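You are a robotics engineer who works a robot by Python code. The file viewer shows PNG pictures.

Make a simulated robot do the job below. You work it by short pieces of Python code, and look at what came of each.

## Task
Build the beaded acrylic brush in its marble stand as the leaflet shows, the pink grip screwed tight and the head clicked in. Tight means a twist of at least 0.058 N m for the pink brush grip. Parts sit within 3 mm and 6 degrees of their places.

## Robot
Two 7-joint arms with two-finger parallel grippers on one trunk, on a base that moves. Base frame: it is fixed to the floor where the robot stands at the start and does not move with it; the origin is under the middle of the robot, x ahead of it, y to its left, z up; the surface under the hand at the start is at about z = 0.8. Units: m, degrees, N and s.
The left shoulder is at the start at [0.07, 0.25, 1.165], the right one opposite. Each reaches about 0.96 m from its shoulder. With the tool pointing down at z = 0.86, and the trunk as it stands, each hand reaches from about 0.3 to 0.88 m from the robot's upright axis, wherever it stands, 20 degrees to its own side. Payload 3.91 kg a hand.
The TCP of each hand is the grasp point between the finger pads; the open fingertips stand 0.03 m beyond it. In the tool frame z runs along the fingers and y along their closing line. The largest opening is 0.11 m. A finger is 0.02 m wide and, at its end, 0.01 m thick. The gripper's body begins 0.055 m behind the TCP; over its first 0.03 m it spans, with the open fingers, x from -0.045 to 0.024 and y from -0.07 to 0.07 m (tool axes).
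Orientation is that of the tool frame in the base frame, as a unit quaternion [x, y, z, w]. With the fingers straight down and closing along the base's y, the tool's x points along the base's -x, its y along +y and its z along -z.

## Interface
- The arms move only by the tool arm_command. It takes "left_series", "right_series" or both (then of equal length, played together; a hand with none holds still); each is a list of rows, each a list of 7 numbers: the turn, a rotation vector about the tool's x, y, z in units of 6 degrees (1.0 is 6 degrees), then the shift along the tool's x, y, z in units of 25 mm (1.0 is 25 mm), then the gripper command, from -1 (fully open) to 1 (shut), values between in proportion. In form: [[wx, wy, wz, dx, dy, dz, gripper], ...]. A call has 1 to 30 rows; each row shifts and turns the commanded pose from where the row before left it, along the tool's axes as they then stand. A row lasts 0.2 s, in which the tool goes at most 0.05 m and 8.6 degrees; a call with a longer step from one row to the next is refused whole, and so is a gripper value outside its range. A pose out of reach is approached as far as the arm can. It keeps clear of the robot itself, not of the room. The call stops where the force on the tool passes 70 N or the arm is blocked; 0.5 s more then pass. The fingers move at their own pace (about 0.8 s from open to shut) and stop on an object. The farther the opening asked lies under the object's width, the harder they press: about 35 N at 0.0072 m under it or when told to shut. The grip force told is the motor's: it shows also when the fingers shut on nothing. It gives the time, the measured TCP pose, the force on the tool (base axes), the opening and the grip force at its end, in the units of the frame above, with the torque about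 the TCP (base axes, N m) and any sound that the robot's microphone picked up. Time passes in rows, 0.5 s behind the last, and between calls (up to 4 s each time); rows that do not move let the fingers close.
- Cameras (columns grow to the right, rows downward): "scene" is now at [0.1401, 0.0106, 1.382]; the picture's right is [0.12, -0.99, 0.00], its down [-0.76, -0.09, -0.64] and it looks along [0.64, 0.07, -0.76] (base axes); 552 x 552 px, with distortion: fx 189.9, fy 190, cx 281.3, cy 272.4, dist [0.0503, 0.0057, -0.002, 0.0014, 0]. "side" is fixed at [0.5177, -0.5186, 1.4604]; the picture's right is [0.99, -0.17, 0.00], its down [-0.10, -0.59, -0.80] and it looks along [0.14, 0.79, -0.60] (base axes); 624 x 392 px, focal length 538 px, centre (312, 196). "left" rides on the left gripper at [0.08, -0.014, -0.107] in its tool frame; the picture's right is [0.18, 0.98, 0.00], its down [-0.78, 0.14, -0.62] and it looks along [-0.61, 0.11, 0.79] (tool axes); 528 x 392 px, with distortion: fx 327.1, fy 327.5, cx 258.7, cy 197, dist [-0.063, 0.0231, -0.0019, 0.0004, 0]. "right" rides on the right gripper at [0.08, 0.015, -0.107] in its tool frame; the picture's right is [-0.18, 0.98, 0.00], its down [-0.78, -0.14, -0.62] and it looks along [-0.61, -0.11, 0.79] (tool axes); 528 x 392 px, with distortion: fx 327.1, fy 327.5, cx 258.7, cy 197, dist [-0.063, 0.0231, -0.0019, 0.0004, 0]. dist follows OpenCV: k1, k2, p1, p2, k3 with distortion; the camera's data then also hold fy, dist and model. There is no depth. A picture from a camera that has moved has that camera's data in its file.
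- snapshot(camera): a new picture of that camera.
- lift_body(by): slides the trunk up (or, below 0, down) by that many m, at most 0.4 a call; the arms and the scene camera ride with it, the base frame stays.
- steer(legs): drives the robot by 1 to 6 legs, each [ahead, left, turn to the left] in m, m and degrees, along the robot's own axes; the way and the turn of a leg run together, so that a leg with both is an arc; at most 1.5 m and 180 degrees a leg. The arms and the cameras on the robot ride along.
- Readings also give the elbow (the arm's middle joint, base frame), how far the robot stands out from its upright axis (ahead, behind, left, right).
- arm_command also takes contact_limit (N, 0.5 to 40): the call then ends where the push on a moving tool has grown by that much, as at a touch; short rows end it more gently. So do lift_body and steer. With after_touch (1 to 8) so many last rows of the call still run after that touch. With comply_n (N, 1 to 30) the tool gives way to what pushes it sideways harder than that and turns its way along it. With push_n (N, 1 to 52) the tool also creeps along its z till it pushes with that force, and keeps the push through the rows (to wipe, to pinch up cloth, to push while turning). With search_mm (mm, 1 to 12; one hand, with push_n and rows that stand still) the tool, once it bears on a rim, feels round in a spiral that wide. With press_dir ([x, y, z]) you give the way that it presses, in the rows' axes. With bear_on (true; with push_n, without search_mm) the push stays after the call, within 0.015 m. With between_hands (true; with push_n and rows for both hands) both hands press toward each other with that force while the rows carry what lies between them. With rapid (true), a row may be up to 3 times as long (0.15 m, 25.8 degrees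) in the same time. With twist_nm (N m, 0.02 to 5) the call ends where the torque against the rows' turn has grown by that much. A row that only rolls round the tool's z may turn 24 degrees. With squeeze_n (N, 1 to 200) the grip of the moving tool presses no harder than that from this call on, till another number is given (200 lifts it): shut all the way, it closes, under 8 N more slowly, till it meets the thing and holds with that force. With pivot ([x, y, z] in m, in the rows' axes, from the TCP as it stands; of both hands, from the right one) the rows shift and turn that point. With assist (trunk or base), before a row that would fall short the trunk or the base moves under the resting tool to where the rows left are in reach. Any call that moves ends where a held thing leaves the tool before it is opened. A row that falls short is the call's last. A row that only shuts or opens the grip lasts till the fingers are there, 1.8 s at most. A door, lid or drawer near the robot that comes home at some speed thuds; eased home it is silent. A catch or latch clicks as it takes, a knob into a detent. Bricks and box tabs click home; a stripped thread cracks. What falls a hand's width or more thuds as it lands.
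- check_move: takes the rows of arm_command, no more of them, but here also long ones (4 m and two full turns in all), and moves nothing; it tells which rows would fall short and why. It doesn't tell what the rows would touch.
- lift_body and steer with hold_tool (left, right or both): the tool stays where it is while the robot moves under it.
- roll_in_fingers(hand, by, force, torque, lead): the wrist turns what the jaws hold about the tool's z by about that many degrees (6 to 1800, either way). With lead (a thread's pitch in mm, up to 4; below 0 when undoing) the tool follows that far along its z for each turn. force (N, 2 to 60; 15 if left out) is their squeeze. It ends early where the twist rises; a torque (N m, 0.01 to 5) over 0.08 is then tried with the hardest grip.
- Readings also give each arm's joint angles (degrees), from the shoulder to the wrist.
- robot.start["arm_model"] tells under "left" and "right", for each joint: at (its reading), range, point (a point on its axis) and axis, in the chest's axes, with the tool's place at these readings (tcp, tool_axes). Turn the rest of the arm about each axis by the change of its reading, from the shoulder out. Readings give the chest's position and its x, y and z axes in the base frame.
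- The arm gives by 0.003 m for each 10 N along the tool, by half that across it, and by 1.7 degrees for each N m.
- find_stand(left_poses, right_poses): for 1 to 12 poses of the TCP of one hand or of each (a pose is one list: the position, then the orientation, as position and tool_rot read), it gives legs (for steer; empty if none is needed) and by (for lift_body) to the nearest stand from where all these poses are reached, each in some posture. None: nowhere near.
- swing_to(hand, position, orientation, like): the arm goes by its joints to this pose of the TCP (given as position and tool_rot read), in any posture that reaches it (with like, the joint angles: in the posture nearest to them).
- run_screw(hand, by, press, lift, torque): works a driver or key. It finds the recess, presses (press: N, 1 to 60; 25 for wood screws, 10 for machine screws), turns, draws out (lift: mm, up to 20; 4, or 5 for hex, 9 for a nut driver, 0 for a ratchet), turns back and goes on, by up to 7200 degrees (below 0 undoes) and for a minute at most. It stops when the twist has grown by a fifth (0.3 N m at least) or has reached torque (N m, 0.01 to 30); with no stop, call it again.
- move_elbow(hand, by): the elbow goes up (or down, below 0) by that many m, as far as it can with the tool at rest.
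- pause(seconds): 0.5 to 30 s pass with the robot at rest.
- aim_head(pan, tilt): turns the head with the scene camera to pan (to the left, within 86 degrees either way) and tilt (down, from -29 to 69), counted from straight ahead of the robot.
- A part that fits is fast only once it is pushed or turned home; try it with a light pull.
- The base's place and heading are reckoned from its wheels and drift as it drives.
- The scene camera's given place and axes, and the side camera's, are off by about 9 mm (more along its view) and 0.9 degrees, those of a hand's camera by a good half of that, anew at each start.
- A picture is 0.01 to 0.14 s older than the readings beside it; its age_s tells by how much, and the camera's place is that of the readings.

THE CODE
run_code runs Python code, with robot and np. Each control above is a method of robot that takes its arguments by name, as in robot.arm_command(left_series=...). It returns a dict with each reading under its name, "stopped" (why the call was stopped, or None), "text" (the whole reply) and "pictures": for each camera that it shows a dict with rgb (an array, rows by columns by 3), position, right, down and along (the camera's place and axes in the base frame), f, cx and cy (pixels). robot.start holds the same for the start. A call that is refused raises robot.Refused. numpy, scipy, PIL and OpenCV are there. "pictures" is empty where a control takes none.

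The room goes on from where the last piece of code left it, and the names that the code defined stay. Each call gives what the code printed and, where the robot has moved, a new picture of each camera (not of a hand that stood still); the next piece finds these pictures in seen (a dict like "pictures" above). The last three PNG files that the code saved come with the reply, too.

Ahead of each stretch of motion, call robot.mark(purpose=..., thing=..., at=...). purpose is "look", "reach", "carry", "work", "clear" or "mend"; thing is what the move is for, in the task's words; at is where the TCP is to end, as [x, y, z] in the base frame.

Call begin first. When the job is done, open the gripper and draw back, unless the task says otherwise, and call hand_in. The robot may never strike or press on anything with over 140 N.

Request:
begin()

```text
The code runs in /workdir/runs/start0.
clock: 0.0
left_position: [0.5336, 0.2917, 1.0516]
left_tool_rot: [0.0, 1.0, 0.001, -0.001]
left_wrist_force: [0.1, -0.2, 0.4]
left_moment: [-0.01, 0.0, 0.01]
left_finger_gap: 0.1101
left_grip_force: 0.0
left_joint angles: [70.1, 51.6, -51.5, 111.3, 86.1, -115.2, 54.6]
left_elbow: [0.3174, 0.5504, 1.0871]
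right_position: [0.3971, -0.1464, 1.1375]
right_tool_rot: [0.0, 1.0, 0.0, -0.001]
right_wrist_force: [-0.4, 0.0, 0.3]
right_moment: [-0.02, -0.03, -0.02]
right_finger_gap: 0.1099
right_grip_force: 0.0
right_joint angles: [88.2, 37.4, -57.8, 127.6, -71.1, 115.1, -85.9]
right_elbow: [0.397, -0.4779, 1.1674]
trunk travel left (down, up): [-0.6, 0.34]
robot x, y, heading: [-0.0008, -0.0038, -0.1]
stands out: [0.59, 0.29, 0.64, 0.561]
chest position: [0.0047, 0.0012, 1.1645]
chest axes: [[1.0, 0.0, -0.0037], [0.0, 1.0, -0.0005], [0.0037, 0.0005, 1.0]]
head pan, tilt: [6.7, 49.7]
at 0 s; pictures: scene, right, left, side
```

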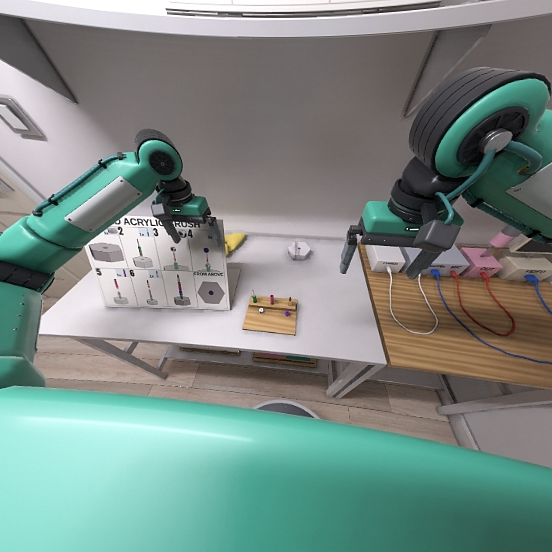

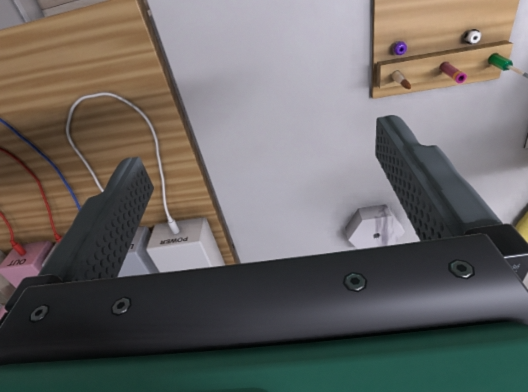

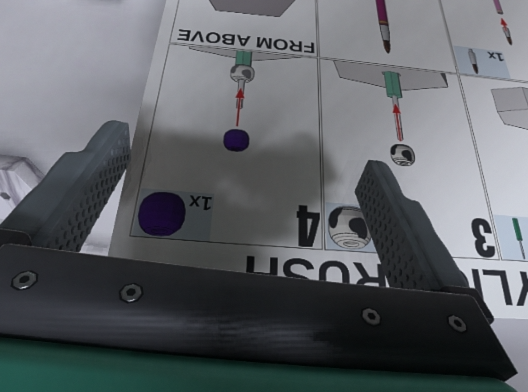

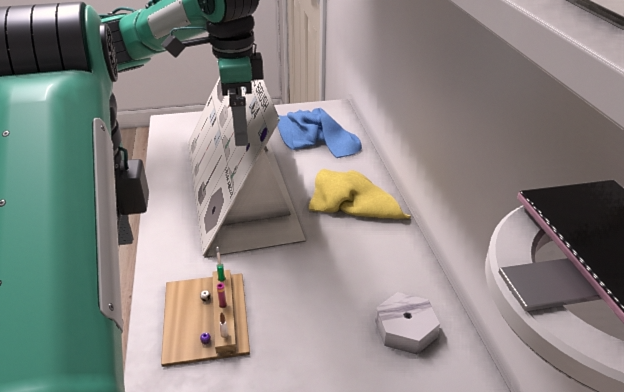

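```python
import cv2, os
from PIL import Image
S=robot.start
print(S.keys())
for k,p in S['pictures'].items():
    print(k,{a:(b if a!='rgb' else b.shape) for a,b in p.items()})
print(S['arm_model'])
def crop(p,box,s,name):
    im=p['rgb'] if isinstance(p,dict) else p
    x0,y0,x1,y1=box
    c=cv2.resize(np.ascontiguousarray(im[y0:y1,x0:x1]),None,fx=s,fy=s,interpolation=cv2.INTER_CUBIC)
    Image.fromarray(c).save(name)
P=S['pictures']
crop(P['scene'],(80,205,250,320),7,'a.png')
crop(P['scene'],(230,230,330,345),8,'b.png')
crop(P['side'],(150,235,270,375),7,'c.png')
```

```text
dict_keys(['stopped', 'text', 'clock', 'left_position', 'left_tool_rot', 'left_wrist_force', 'left_moment', 'left_finger_gap', 'left_grip_force', 'left_joint angles', 'left_elbow', 'right_position', 'right_tool_rot', 'right_wrist_force', 'right_moment', 'right_finger_gap', 'right_grip_force', 'right_joint angles', 'right_elbow', 'trunk travel left (down, up)', 'robot x, y, heading', 'stands out', 'chest position', 'chest axes', 'head pan, tilt', 'pictures', 'arm_model'])
scene {'position': array([0.1401, 0.0106, 1.382 ]), 'right': array([ 0.1165, -0.9932,  0.    ]), 'down': array([-0.7596, -0.0891, -0.6442]), 'along': array([ 0.6398,  0.075 , -0.7648]), 'f': 189.9, 'cx': 281.3, 'cy': 272.4, 'fy': 190.0, 'dist': array([ 0.0503,  0.0057, -0.002 ,  0.0014,  0.    ]), 'model': 'radial', 'age_s': 0.107, 'rgb': (552, 552, 3)}
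right {'position': array([ 0.3175, -0.1318,  1.2446]), 'right': array([ 0.1799,  0.9837, -0.0023]), 'down': array([ 0.7761, -0.1405,  0.6147]), 'along': array([ 0.6044, -0.1125, -0.7887]), 'f': 327.1, 'cx': 258.7, 'cy': 197.0, 'fy': 327.5, 'dist': array([-0.063 ,  0.0231, -0.0019,  0.0004,  0.    ]), 'model': 'radial', 'age_s': 0.088, 'rgb': (392, 528, 3)}
left {'position': array([0.4557, 0.2775, 1.1588]), 'right': array([-1.793e-01,  9.838e-01,  4.000e-04]), 'down': array([0.7755, 0.1411, 0.6154]), 'along': array([ 0.6054,  0.1106, -0.7882]), 'f': 327.1, 'cx': 258.7, 'cy': 197.0, 'fy': 327.5, 'dist': array([-0.063 ,  0.0231, -0.0019,  0.0004,  0.    ]), 'model': 'radial', 'age_s': 0.106, 'rgb': (392, 528, 3)}
side {'position': array([ 0.5177, -0.5186,  1.4604]), 'right': array([ 0.9857, -0.1685,  0.    ]), 'down': array([-0.1008, -0.5896, -0.8014]), 'along': array([ 0.1351,  0.7899, -0.5981]), 'f': 538.5, 'cx': 312.0, 'cy': 196.0, 'age_s': 0.094, 'rgb': (392, 624, 3)}
{'left': {'at': [70.13, 51.62, -51.54, 111.29, 86.06, -115.22, 54.61], 'range': [[-66.0, 170.0], [-23.0, 147.0], [-147.0, 147.0], [2.0, 144.0], [-164.0, 164.0], [-115.0, 115.0], [-172.0, 172.0]], 'point': [[0.0657, 0.1739, 0.0007], [0.0657, 0.2495, 0.0007], [0.1359, 0.3435, -0.0243], [0.3153, 0.5533, -0.0751], [0.3937, 0.4771, -0.0255], [0.5248, 0.2914, 0.0824], [0.5252, 0.2915, 0.0274]], 'axis': [[0.0, -1.0, -0.0005], [0.3364, -0.0004, 0.9417], [-0.5847, -0.784, 0.2085], [0.1957, -0.3858, -0.9016], [-0.5213, 0.7378, -0.4289], [-0.8152, -0.5792, -0.0055], [-0.0063, -0.0006, 1.0]], 'slides': [False, False, False, False, False, False, False], 'tcp': [0.526, 0.2915, -0.1076], 'tool_axes': [[-1.0, 0.0, -0.0063], [0.0, 1.0, 0.0006], [0.0063, 0.0006, -1.0]]}, 'right': {'at': [88.23, 37.36, -57.81, 127.62, -71.1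, 115.12, -85.94], 'range': [[-66.0, 170.0], [-23.0, 147.0], [-147.0, 147.0], [2.0, 144.0], [-164.0, 164.0], [-115.0, 115.0], [-172.0, 172.0]], 'point': [[0.0657, -0.1749, 0.0005], [0.0657, -0.2505, 0.0005], [0.161, -0.3234, -0.0022], [0.3941, -0.4798, 0.0021], [0.4052, -0.3743, 0.0583], [0.3884, -0.1471, 0.1651], [0.3887, -0.1471, 0.1101]], 'axis': [[0.0, -1.0, -0.0005], [-0.0272, 0.0005, -0.9996], [0.7945, -0.6068, -0.0219], [-0.3002, -0.4239, 0.8545], [-0.0668, 0.903, 0.4244], [-0.9975, -0.0708, -0.0064], [0.0064, 0.0003, -1.0]], 'slides': [False, False, False, False, False, False, False], 'tcp': [0.3896, -0.1471, -0.0249], 'tool_axes': [[-1.0, 0.0, -0.0064], [0.0, 1.0, 0.0003], [0.0064, 0.0003, -1.0]]}}
at 0 s; pictures: a.png, b.png, c.png
```

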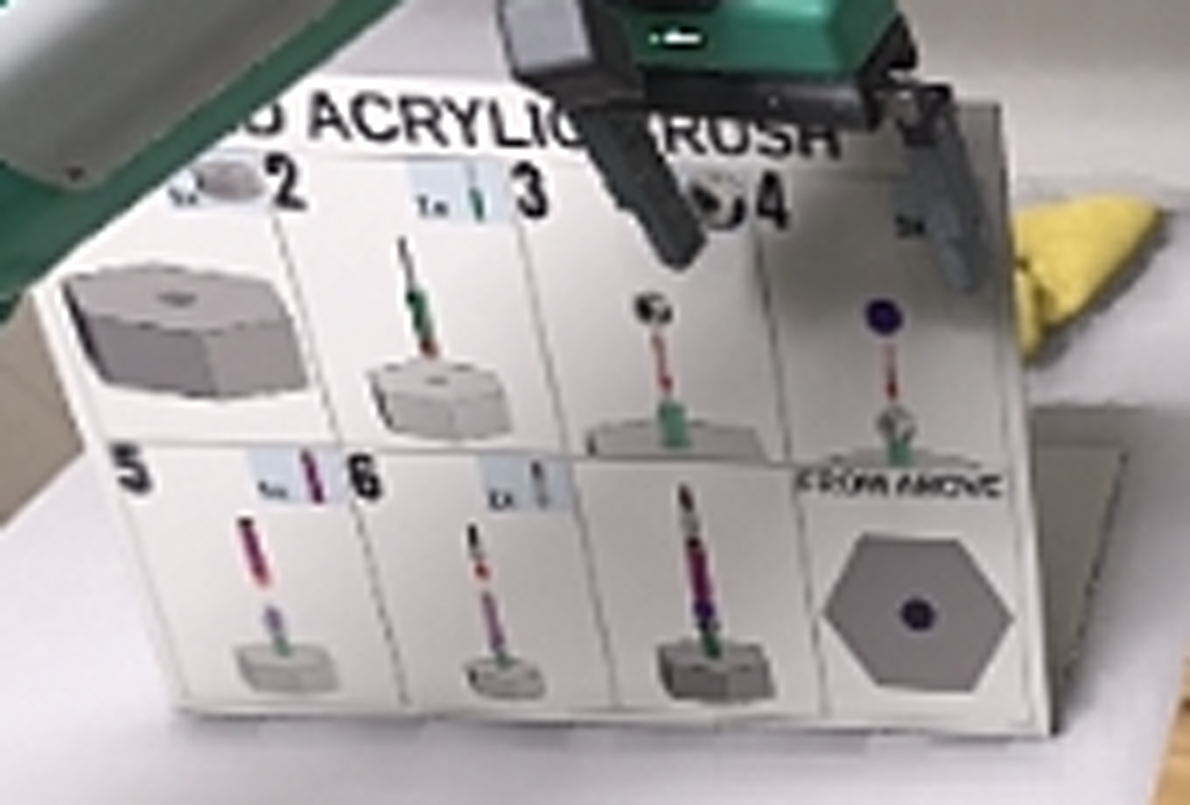

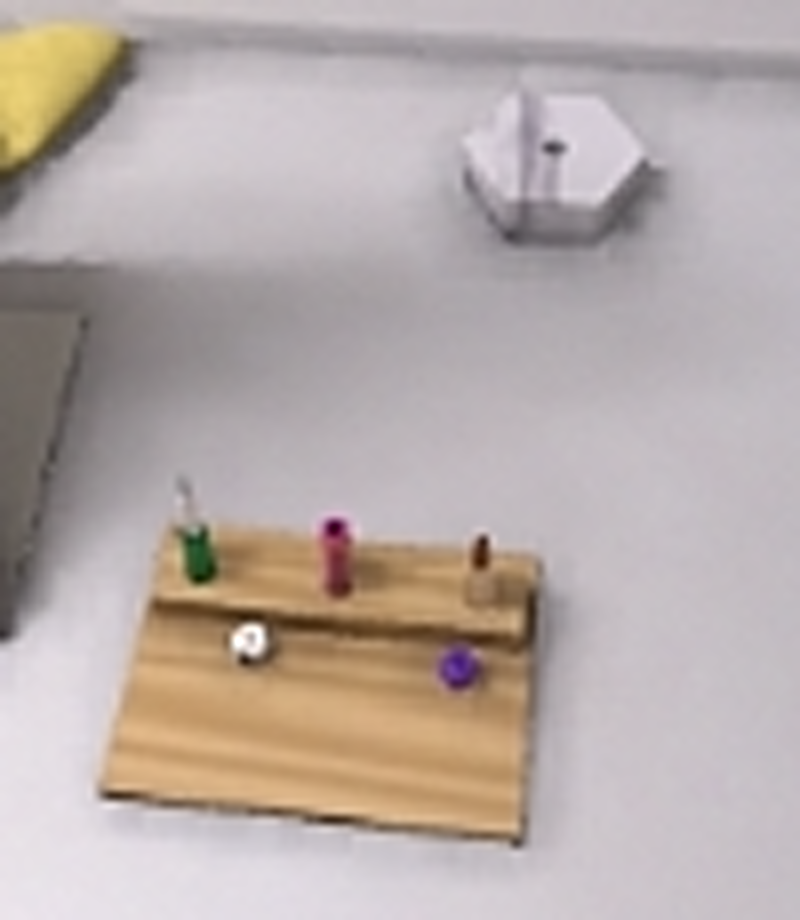

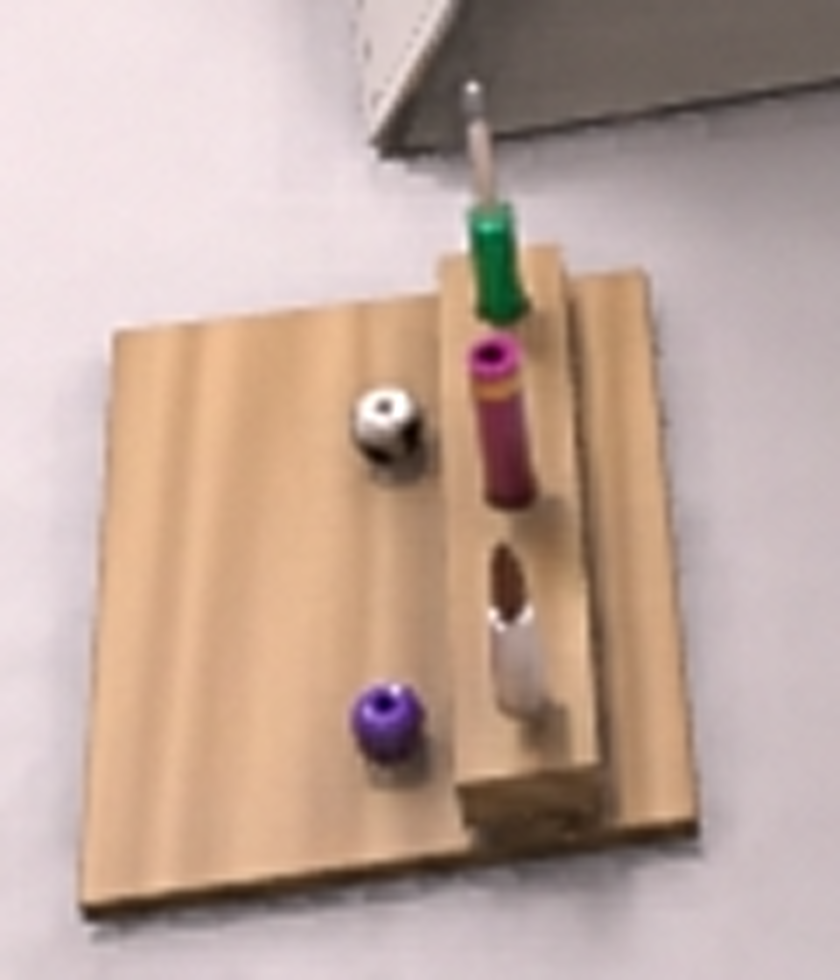

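```python
from scipy.spatial.transform import Rotation as Rot
def Kd(p):
    K=np.array([[p['f'],0,p['cx']],[0,p.get('fy',p['f']),p['cy']],[0,0,1.]])
    return K,np.array(p.get('dist',np.zeros(5)),float)
def Rc(p):
    R=np.array([p['right'],p['down'],p['along']],float).T
    u,s,vt=np.linalg.svd(R); return u@vt
def ray(p,uv):
    K,d=Kd(p)
    x=cv2.undistortPointsIter(np.array([[uv]],float),K,d,None,None,(3,100,1e-10))[0,0]
    v=Rc(p)@np.array([x[0],x[1],1.]); return np.array(p['position'],float),v/np.linalg.norm(v)
def proj(p,X):
    K,d=Kd(p); X=np.atleast_2d(np.array(X,float))
    Xc=(X-p['position'])@Rc(p)
    return cv2.projectPoints(Xc,np.zeros(3),np.zeros(3),K,d)[0][:,0].squeeze()
def onz(p,uv,z):
    o,v=ray(p,uv); return o+v*(z-o[2])/v[2]
def tri(obs):
    A=np.zeros((3,3));b=np.zeros(3)
    rs=[ray(p,uv) for p,uv in obs]
    for o,v in rs:
        M=np.eye(3)-np.outer(v,v);A+=M;b+=M@o
    X=np.linalg.solve(A,b)
    return X,[round(float(np.linalg.norm(np.cross(X-o,v))),4) for o,v in rs]
def avg(cam,n=6):
    ps=[robot.snapshot(camera=cam)['pictures'][cam] for i in range(n)]
    p=dict(ps[-1]); p['rgb']=np.mean([q['rgb'].astype(float) for q in ps],0).round().astype(np.uint8); return p
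np.set_printoptions(precision=4,suppress=True)
A0={c:avg(c,6) for c in ['scene','side','left','right']}
for c in A0: print(c,A0[c]['position'],A0[c]['along'])
Image.fromarray(cv2.resize(A0['left']['rgb'][::-1,::-1],None,fx=2.5,fy=2.5,interpolation=cv2.INTER_CUBIC)).save('a.png')
crop(A0['right'],(340,0,528,130),7,'b.png')
crop(A0['scene'],(80,205,250,320),8,'c.png')
```

```text
scene [0.1401 0.0106 1.382 ] [ 0.6398  0.075  -0.7648]
side [ 0.5177 -0.5186  1.4604] [ 0.1351  0.7899 -0.5981]
left [0.4557 0.2775 1.1588] [ 0.6054  0.1106 -0.7882]
right [ 0.3175 -0.1318  1.2446] [ 0.6044 -0.1125 -0.7887]
at 0 s; pictures: a.png, b.png, c.png
```

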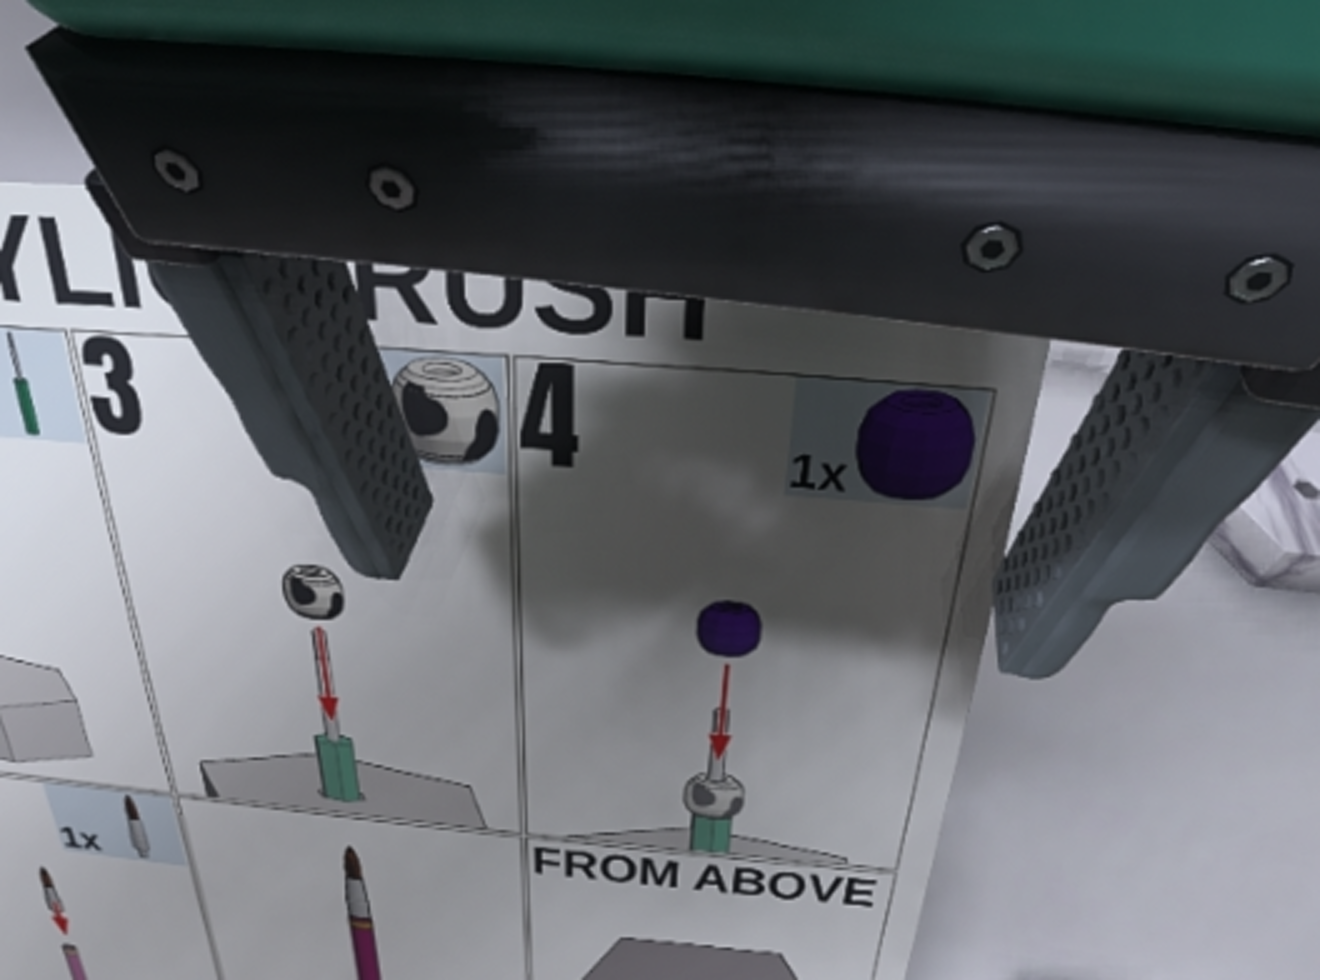

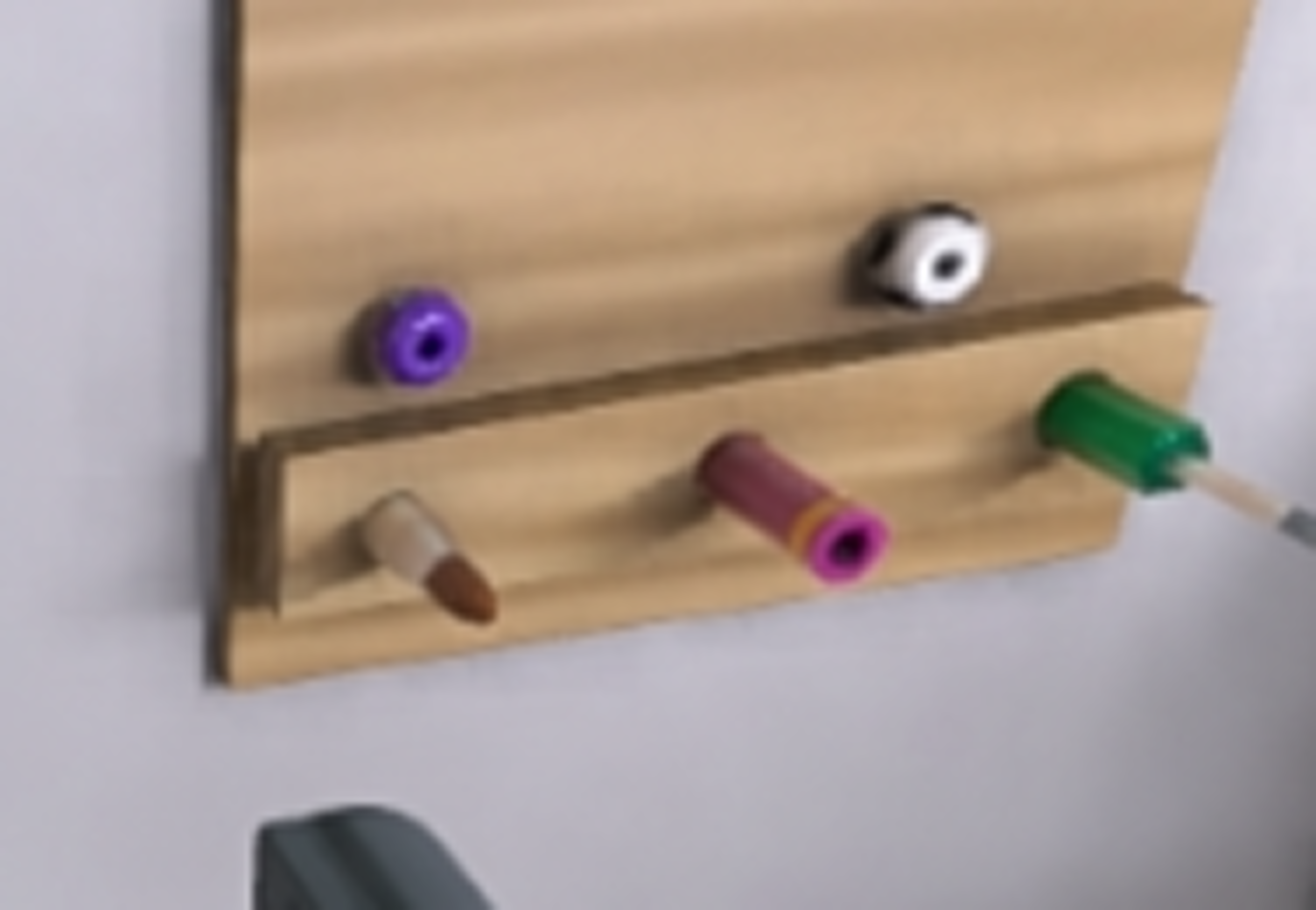

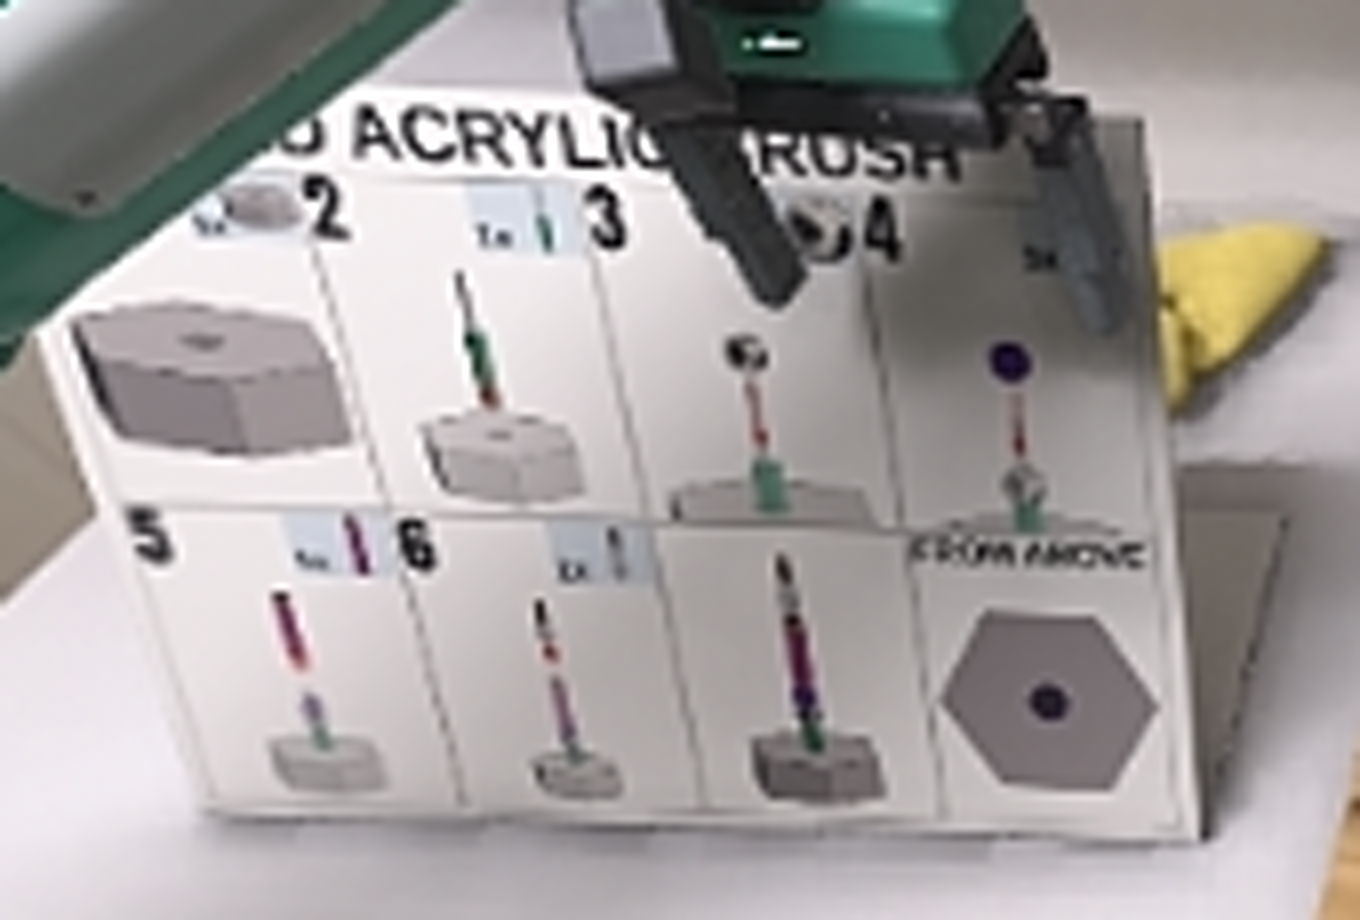

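```python
crop(A0['right'],(335,195,415,260),14,'a.png')
crop(A0['side'],(368,283,448,360),13,'b.png')
crop(A0['right'],(470,30,528,90),18,'c.png')
def uvz(box,s,x,y): return (box[0]+(x+0.5)/s-0.5, box[1]+(y+0.5)/s-0.5)
sc=lambda x,y:(A0['scene'],uvz((230,230),8,x,y))
sd=lambda x,y:(A0['side'],uvz((150,235),7,x,y))
rt=lambda x,y:(A0['right'],uvz((340,0),7,x,y))
for n,o in dict(purple=[sc(459,667),sd(388,722),rt(422,336)],white=[sc(250,643),sd(388,425),rt(930,255)],pinktop=[sc(336,527),sd(492,354),rt(848,545)],headtip=[sc(483,537),sd(505,545),rt(490,615)],greentop=[sc(194,532),sd(490,213),rt(1182,466)],
   c1=[sc(538,556),sd(697,822),rt(232,686)],c2=[sc(172,520),sd(642,268),rt(1116,543)]).items():
    print(n,tri(o),tri(o[1:]),tri(o[:2]))
```

```text
purple (array([0.4486, 0.0266, 0.8026]), [0.0013, 0.0024, 0.0015]) (array([0.4481, 0.0246, 0.8048]), [0.0018, 0.0018]) (array([0.4479, 0.0267, 0.8022]), [0.0018, 0.0018])
white (array([0.4497, 0.1167, 0.8012]), [0.0014, 0.0035, 0.0022]) (array([0.4492, 0.1152, 0.8022]), [0.0028, 0.0028]) (array([0.449 , 0.1163, 0.8004]), [0.0025, 0.0025])
pinktop (array([0.4782, 0.0816, 0.8555]), [0.001, 0.0032, 0.0027]) (array([0.4777, 0.079 , 0.8581]), [0.0028, 0.0028]) (array([0.4772, 0.0815, 0.8544]), [0.002, 0.002])
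headtip (array([0.4789, 0.0211, 0.8592]), [0.0011, 0.0021, 0.0024]) (array([0.4785, 0.0183, 0.8629]), [0.0018, 0.0018]) (array([0.4778, 0.0214, 0.8584]), [0.001, 0.001])
greentop (array([0.4785, 0.143 , 0.8415]), [0.0005, 0.0044, 0.0044]) (array([0.4782, 0.1408, 0.8439]), [0.0043, 0.0043]) (array([0.4773, 0.1425, 0.8394]), [0.0021, 0.0021])
c1 (array([ 0.5128, -0.0039,  0.7941]), [0.0018, 0.003, 0.0024]) (array([ 0.5118, -0.0068,  0.798 ]), [0.0023, 0.0023]) (array([ 0.5118, -0.0033,  0.7931]), [0.0021, 0.0021])
c2 (array([0.5116, 0.1657, 0.7957]), [0.0004, 0.0042, 0.0038]) (array([0.5114, 0.1652, 0.796 ]), [0.004, 0.004]) (array([0.5109, 0.165 , 0.7938]), [0.0023, 0.0023])
at 0 s; pictures: a.png, b.png, c.png
```

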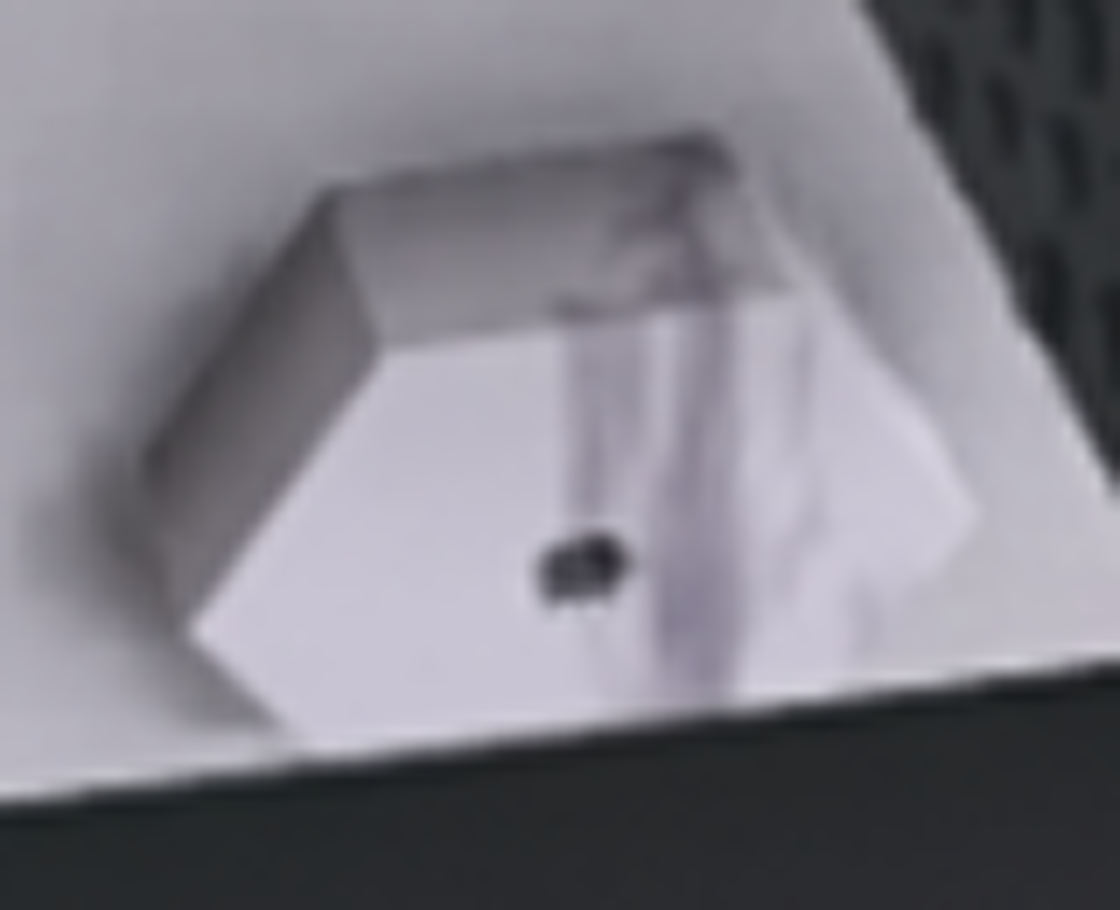

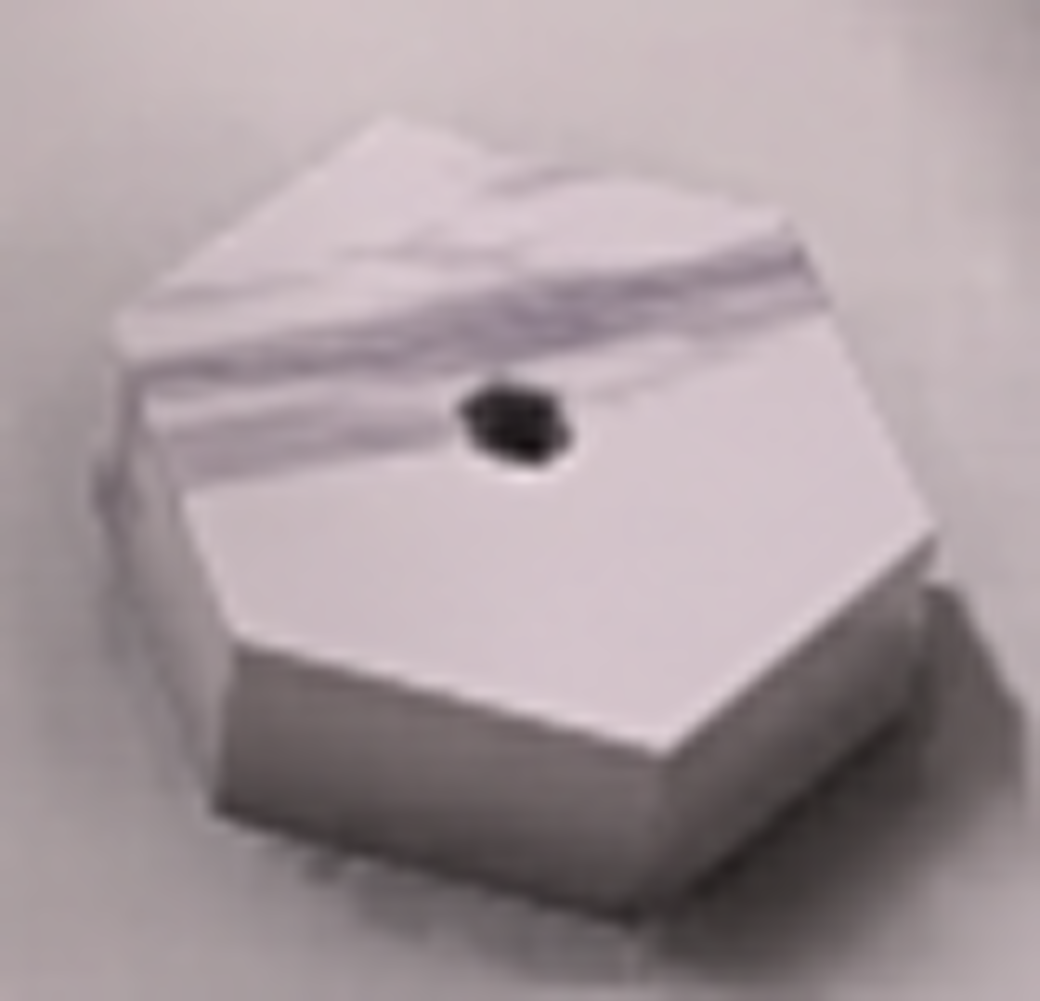

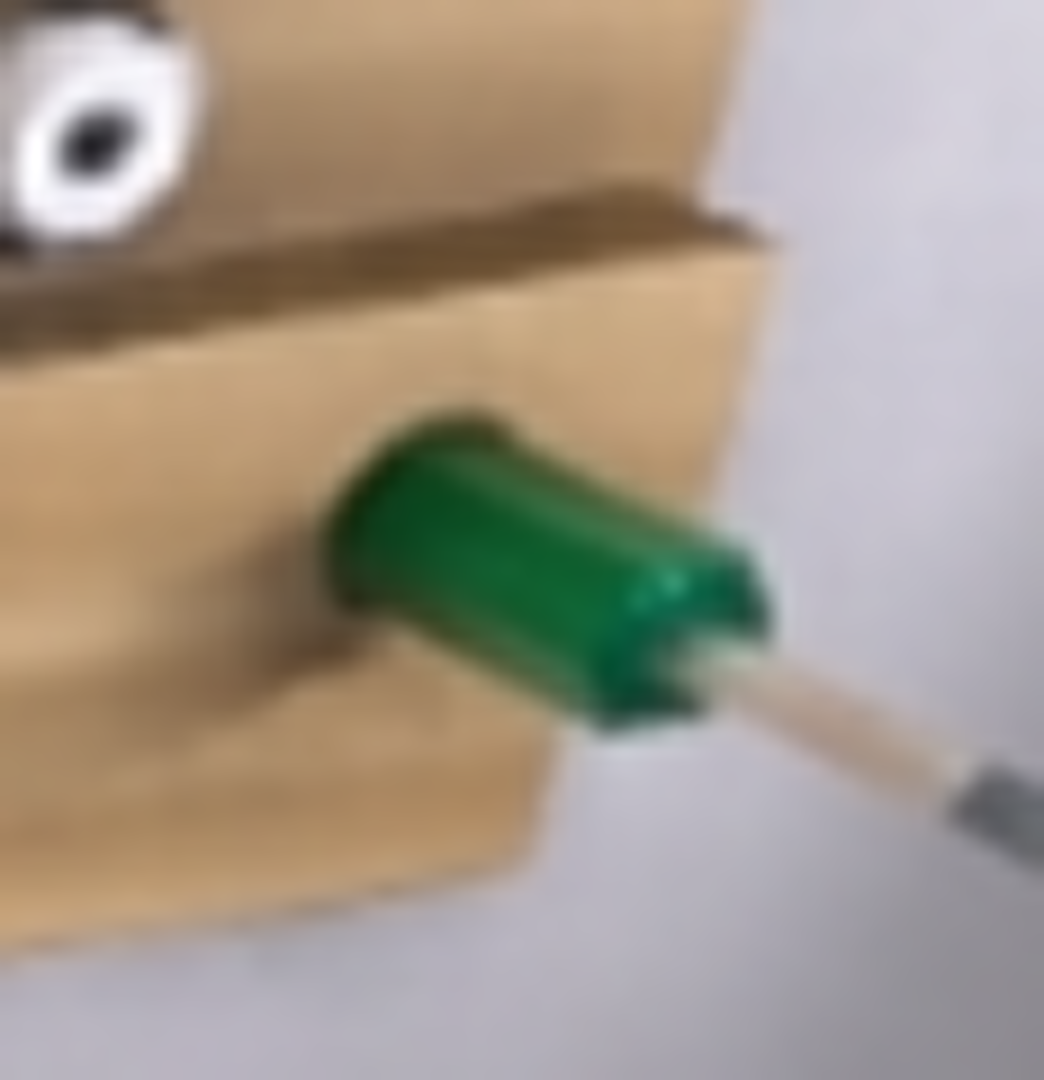

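```python
s2=lambda x,y:(A0['side'],uvz((368,283),13,x,y))
r2=lambda x,y:(A0['right'],uvz((335,195),14,x,y))
for n,o in dict(hole=[sc(554,148),s2(515,424),r2(585,568)],a=[sc(600,207),s2(238,638),r2(385,350)],b=[sc(506,203),s2(113,322),r2(795,292)],c=[sc(648,160),s2(668,750),r2(190,632)],d=[sc(462,147),s2(393,115),r2(980,515)],abot=[sc(594,243),s2(215,808),r2(330,187)]).items():
    print(n,tri(o),tri(o[1:]),tri(o[:2]))
C=np.array([onz(*s2(*u),0.825) for u in [(393,115),(790,218),(935,530),(668,750),(238,638),(113,322)]])
c=C.mean(0);print(c,np.linalg.norm(C-c,axis=1),np.degrees(np.arctan2(*(C-c)[:,1::-1].T)))
def rect(p,c,z,half,res=0.0001,name=None,interp=cv2.INTER_CUBIC):
    # top view: image up=+x, image left=+y
    n=int(2*half/res)
    g=(np.arange(n)-n/2+0.5)*res
    Y,X=np.meshgrid(c[1]-g,c[0]-g)
    Pn=np.stack([X.ravel(),Y.ravel(),np.full(X.size,z)],1)
    uv=proj(p,Pn).reshape(n,n,2).astype(np.float32)
    im=cv2.remap(p['rgb'],uv[...,0],uv[...,1],interp)
    if name: Image.fromarray(im).save(name)
    return im
rect(A0['side'],c,0.825,0.05,name='a.png');
print(tri([sc(182,482),sd(472,88)]))
for n,o in dict(bar1=[sc(527,583),sd(598,765),rt(283,613)],bar2=[sc(523,638),sd(458,783),rt(285,456)],bar3=[sc(152,598),sd(440,260),rt(1212,305)],board=[sc(522,838),sd(85,903)],board2=[sc(102,790),sd(115,332)]).items():
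    print(n,tri(o))
```

```text
hole (array([0.7575, 0.0032, 0.8218]), [0.0042, 0.0037, 0.0062]) (array([ 0.7532, -0.003 ,  0.8303]), [0.0034, 0.0034]) (array([0.7572, 0.0057, 0.8168]), [0.0016, 0.0016])
a (array([ 0.7159, -0.0227,  0.8213]), [0.0039, 0.0027, 0.0055]) (array([ 0.7127, -0.0278,  0.8292]), [0.0026, 0.0026]) (array([ 0.7153, -0.0205,  0.8171]), [0.0009, 0.0009])
b (array([0.7146, 0.0266, 0.8208]), [0.0041, 0.0031, 0.0063]) (array([0.7114, 0.0207, 0.8294]), [0.0034, 0.0034]) (array([0.7138, 0.0287, 0.8161]), [0.0007, 0.0007])
c (array([ 0.7584, -0.0471,  0.8214]), [0.0061, 0.0018, 0.0075]) (array([ 0.7547, -0.0525,  0.8316]), [0.0028, 0.0028]) (array([ 0.7582, -0.0442,  0.8152]), [0.0008, 0.0008])
d (array([0.7576, 0.0536, 0.8199]), [0.0053, 0.0027, 0.0073]) (array([0.7534, 0.0464, 0.8301]), [0.0033, 0.0033]) (array([0.7571, 0.0565, 0.8142]), [0.0, 0.0])
abot (array([ 0.7161, -0.0225,  0.7915]), [0.0032, 0.0034, 0.0044]) (array([ 0.7128, -0.0273,  0.7982]), [0.0026, 0.0026]) (array([ 0.7156, -0.0206,  0.7882]), [0.0021, 0.0021])
[ 0.7537 -0.0024  0.825 ] [0.0492 0.0486 0.0482 0.0483 0.0485 0.0488] [  90.6577   30.8927  -29.3332  -88.219  -148.8313  152.1449]
(array([0.4768, 0.1432, 0.8776]), [0.0015, 0.0015])
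bar1 (array([0.4924, 0.0015, 0.8083]), [0.0022, 0.0015, 0.0034])
bar2 (array([0.4632, 0.0009, 0.8095]), [0.0013, 0.0015, 0.0023])
bar3 (array([0.4633, 0.1623, 0.8095]), [0.0003, 0.004, 0.0043])
board (array([ 0.3828, -0.004 ,  0.7931]), [0.0001, 0.0001])
board2 (array([0.3821, 0.1655, 0.792 ]), [0.0015, 0.0015])
at 0 s; pictures: a.png
```

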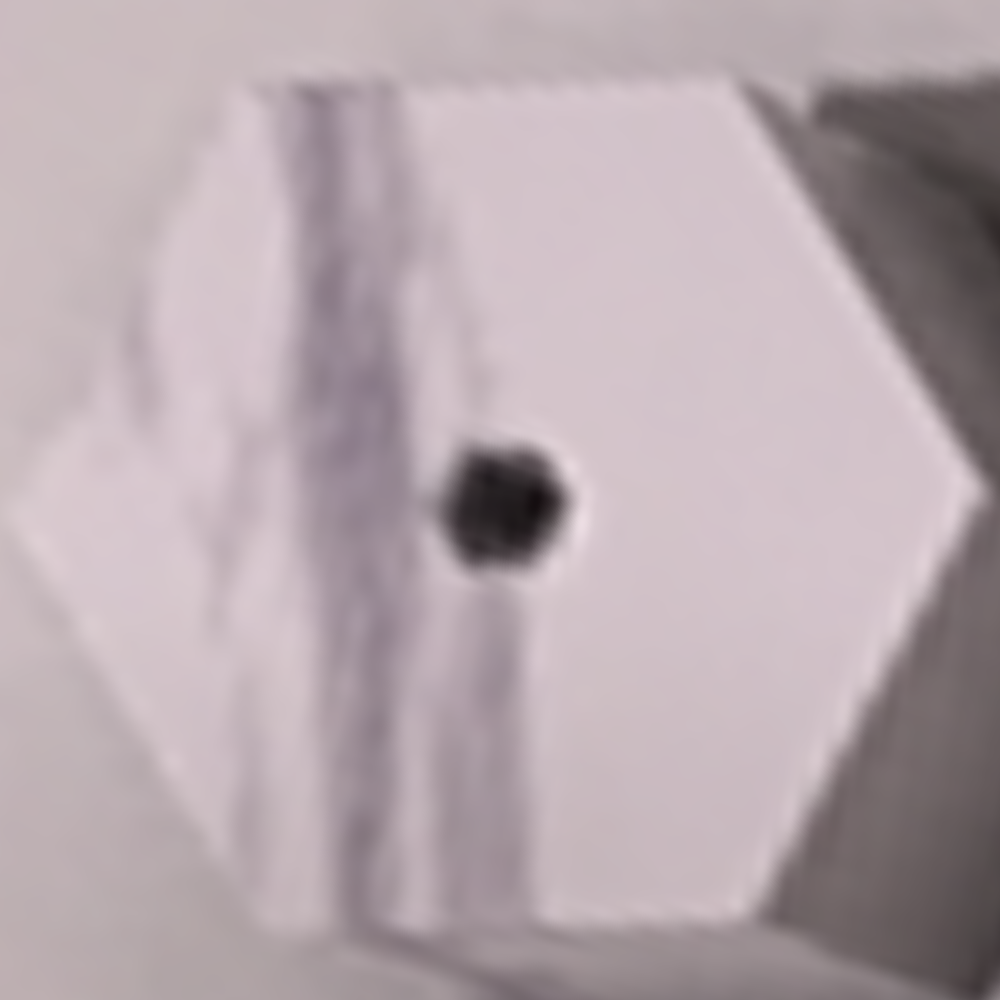

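```python
print(tri([(A0['scene'],(230,309.5)),sd(380,152)]))
print(tri([(A0['scene'],(222.3,219.5)),(A0['left'],(527-1050/2.5,391-335/2.5))]))
print(onz(A0['side'],(305,241),0.79))
g=onz(*rt(1182,466),0.843); print(g)
rect(A0['right'],g,0.843,0.02,res=0.00005,name='a.png')
def pose(r,h='right'): return np.array(r[h+'_position'],float),Rot.from_quat(r[h+'_tool_rot'])
R0=Rot.from_quat([0,1,0,0])
def Ryaw(d): return Rot.from_euler('z',d,degrees=True)*R0
def row(p0,r0,p1,r1,g):
    w=(r0.inv()*r1).as_rotvec(degrees=True)/6
    d=r0.inv().apply(np.array(p1)-p0)/0.025
    return [*map(float,w),*map(float,d),float(g)]
cur=robot.start
p0,r0=pose(cur)
for name,pts in dict(a=[([0.478,0.143,0.93],0),([0.478,0.143,0.855],0),([0.478,0.143,0.93],0),([0.755,0,0.93],30),([0.755,0,0.865],30),([0.755,0,1.0],30)],
                     b=[([0.478,0.143,0.93],30),([0.478,0.143,0.855],30),([0.478,0.143,0.93],30),([0.755,0,0.93],-30),([0.755,0,0.865],-30),([0.755,0,1.0],-30)]).items():
    rows=[];p,r=p0,r0
    for q,y in pts:
        rows.append(row(p,r,np.array(q),Ryaw(y),0));p,r=np.array(q),Ryaw(y)
    print(robot.check_move(right_series=rows)['text'])
```

```text
(array([0.4463, 0.2265, 0.7863]), [0.0022, 0.0022])
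(array([0.5781, 0.2299, 1.0629]), [0.0023, 0.0023])
[0.6324 0.2302 0.79  ]
[0.4818 0.146  0.843 ]
every row is in reach
every row is in reach
at 0 s; pictures: scene, side, a.png
```

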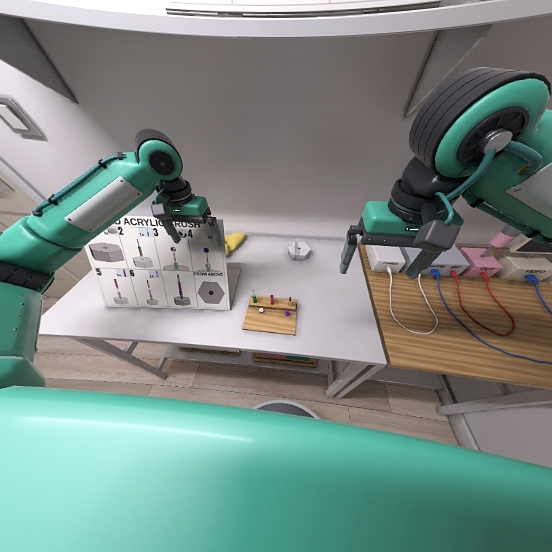

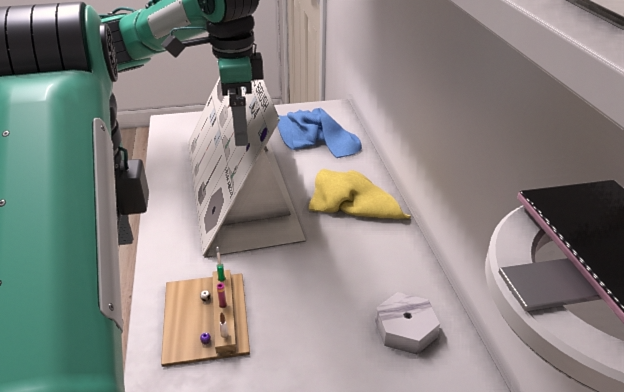

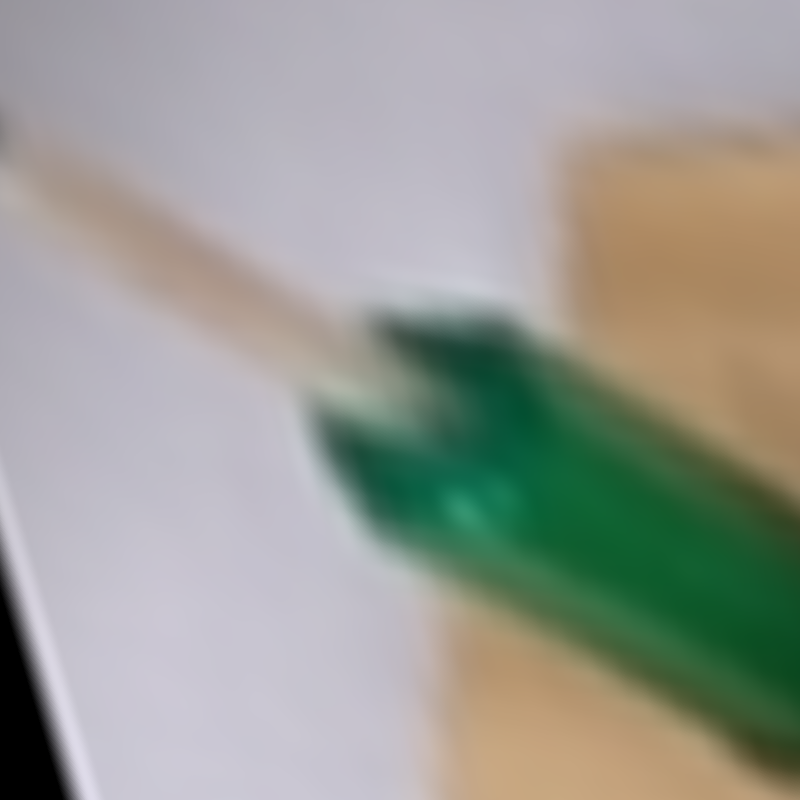

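```python
from scipy.interpolate import PchipInterpolator
def G(w): return float(np.clip(1-2*w/0.11,-1,1))
def yaw_of(r):
    y=r.apply([0,1,0]); return float(np.degrees(np.arctan2(-y[0],y[1])))
def bez(P,t):
    P=[np.array(p,float) for p in P]
    P=[np.tile(p,(len(t),1)) for p in P]
    while len(P)>1: P=[(1-t)[:,None]*a+t[:,None]*b for a,b in zip(P[:-1],P[1:])]
    return P[0]
def path_rows(p0,r0,ctrl,r1,g0,g1,vmax=0.04,n=None,rot_span=(0,1),g_span=(0,1),poly=False):
    t=np.linspace(0,1,600)
    if poly:  # polyline with rounded corners: ctrl = [(pt,radius),...]
        pts=[np.array(p0,float)]+[np.array(c[0],float) for c in ctrl]; rad=[0]+[c[1] for c in ctrl]
        segs=[pts[0][None]]
        for i in range(1,len(pts)-1):
            a,b,c=pts[i-1],pts[i],pts[i+1]
            ra=min(rad[i],np.linalg.norm(b-a)*(1 if i==1 else .5)); rc=min(rad[i],np.linalg.norm(c-b)*(1 if i==len(pts)-2 else .5))
            segs.append(bez([b+(a-b)/np.linalg.norm(a-b)*ra,b,b+(c-b)/np.linalg.norm(c-b)*rc],np.linspace(0,1,60)))
        segs.append(pts[-1][None]); C=np.vstack(segs)
    else: C=bez([p0]+list(ctrl),t)
    s=np.r_[0,np.cumsum(np.linalg.norm(np.diff(C,axis=0),axis=1))]; L=s[-1]
    rv=(r0.inv()*r1).as_rotvec(); ang=np.degrees(np.linalg.norm(rv))
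    if n is None: n=int(max(2,np.ceil(1.4*L/vmax),np.ceil(1.5*ang/7/(rot_span[1]-rot_span[0]))))
    u=np.arange(1,n+1)/n; a=0.28
    e=np.where(u<a,u*u/(2*a*(1-a)),np.where(u>1-a,1-(1-u)**2/(2*a*(1-a)),(u-a/2)/(1-a)))
    rows=[];p,r=np.array(p0,float),r0
    for ui,ei in zip(u,e):
        q=np.array([np.interp(ei*L,s,C[:,k]) for k in range(3)])
        f=np.clip((ui-rot_span[0])/(rot_span[1]-rot_span[0]),0,1); f=f*f*(3-2*f)
        rr=r0*Rot.from_rotvec(rv*f)
        fg=np.clip((ui-g_span[0])/(g_span[1]-g_span[0]),0,1)
        rows.append(row(p,r,q,rr,g0+(g1-g0)*fg)); p,r=q,rr
    return rows
LOG=[]
def show(r):
    p,R=pose(r)
    tz=R.apply([0,0,1])
    print('t',r['clock'],'stop',r['stopped'],'pos',p,'yaw %.2f'%yaw_of(R),'tilt',np.degrees(tz[:2]).round(2),'F',r['right_wrist_force'],'M',r['right_moment'],'gap',r['right_finger_gap'],'grip',r['right_grip_force'])
    print('   joints',r['right_joint angles'],'elbow',r['right_elbow'],'chest',r['chest position'])
    for l in r['text'].split('\n'):
        if not any(l.startswith(k) for k in ['clock','left_','right_','trunk','robot x','stands out','chest','head pan']): print('   >',l)
def cmd(rows,**kw):
    global cur
    cur=robot.arm_command(right_series=rows,**kw); LOG.append(cur); show(cur); return cur
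V={}
def view(name,n=5):
    p=avg('right',n); p['tp'],p['tr']=pose(cur); p['gap']=cur['right_finger_gap']; V[name]=p; return p
V['start']=dict(A0['right']); V['start']['tp'],V['start']['tr']=pose(robot.start); V['start']['gap']=0.1099
p0,r0=pose(cur)
tgt=np.array([0.478,0.142,0.928])
rows=path_rows(p0,r0,[[0.44,0.0,1.0],[0.478,0.12,0.96],tgt],Ryaw(-30),-1,G(0.032),rot_span=(0,0.85),g_span=(0,0.6))
print(len(rows),robot.check_move(right_series=rows)['text'])
robot.mark(purpose='reach',thing='green brush rod',at=list(tgt))
cmd(rows)
p=view('rod_hover'); crop(p,(0,0,528,392),2.5,'a.png')
```

```text
13 every row is in reach
t 3.6 stop None pos [0.4783 0.1429 0.9277] yaw -29.80 tilt [0.06 0.22] F [-0.3, -0.2, -0.3] M [-0.04, -0.01, 0.04] gap 0.0323 grip 0.0
   joints [85.6, 0.0, -92.3, 92.2, -94.7, 87.8, -57.8] elbow [0.4668, -0.2316, 1.1335] chest [0.0042, 0.0016, 1.1665]
   > right joints allow a turn about the tool's z of: [240.0, -110.0]
at 4 s; pictures: scene, right, side, a.png
```

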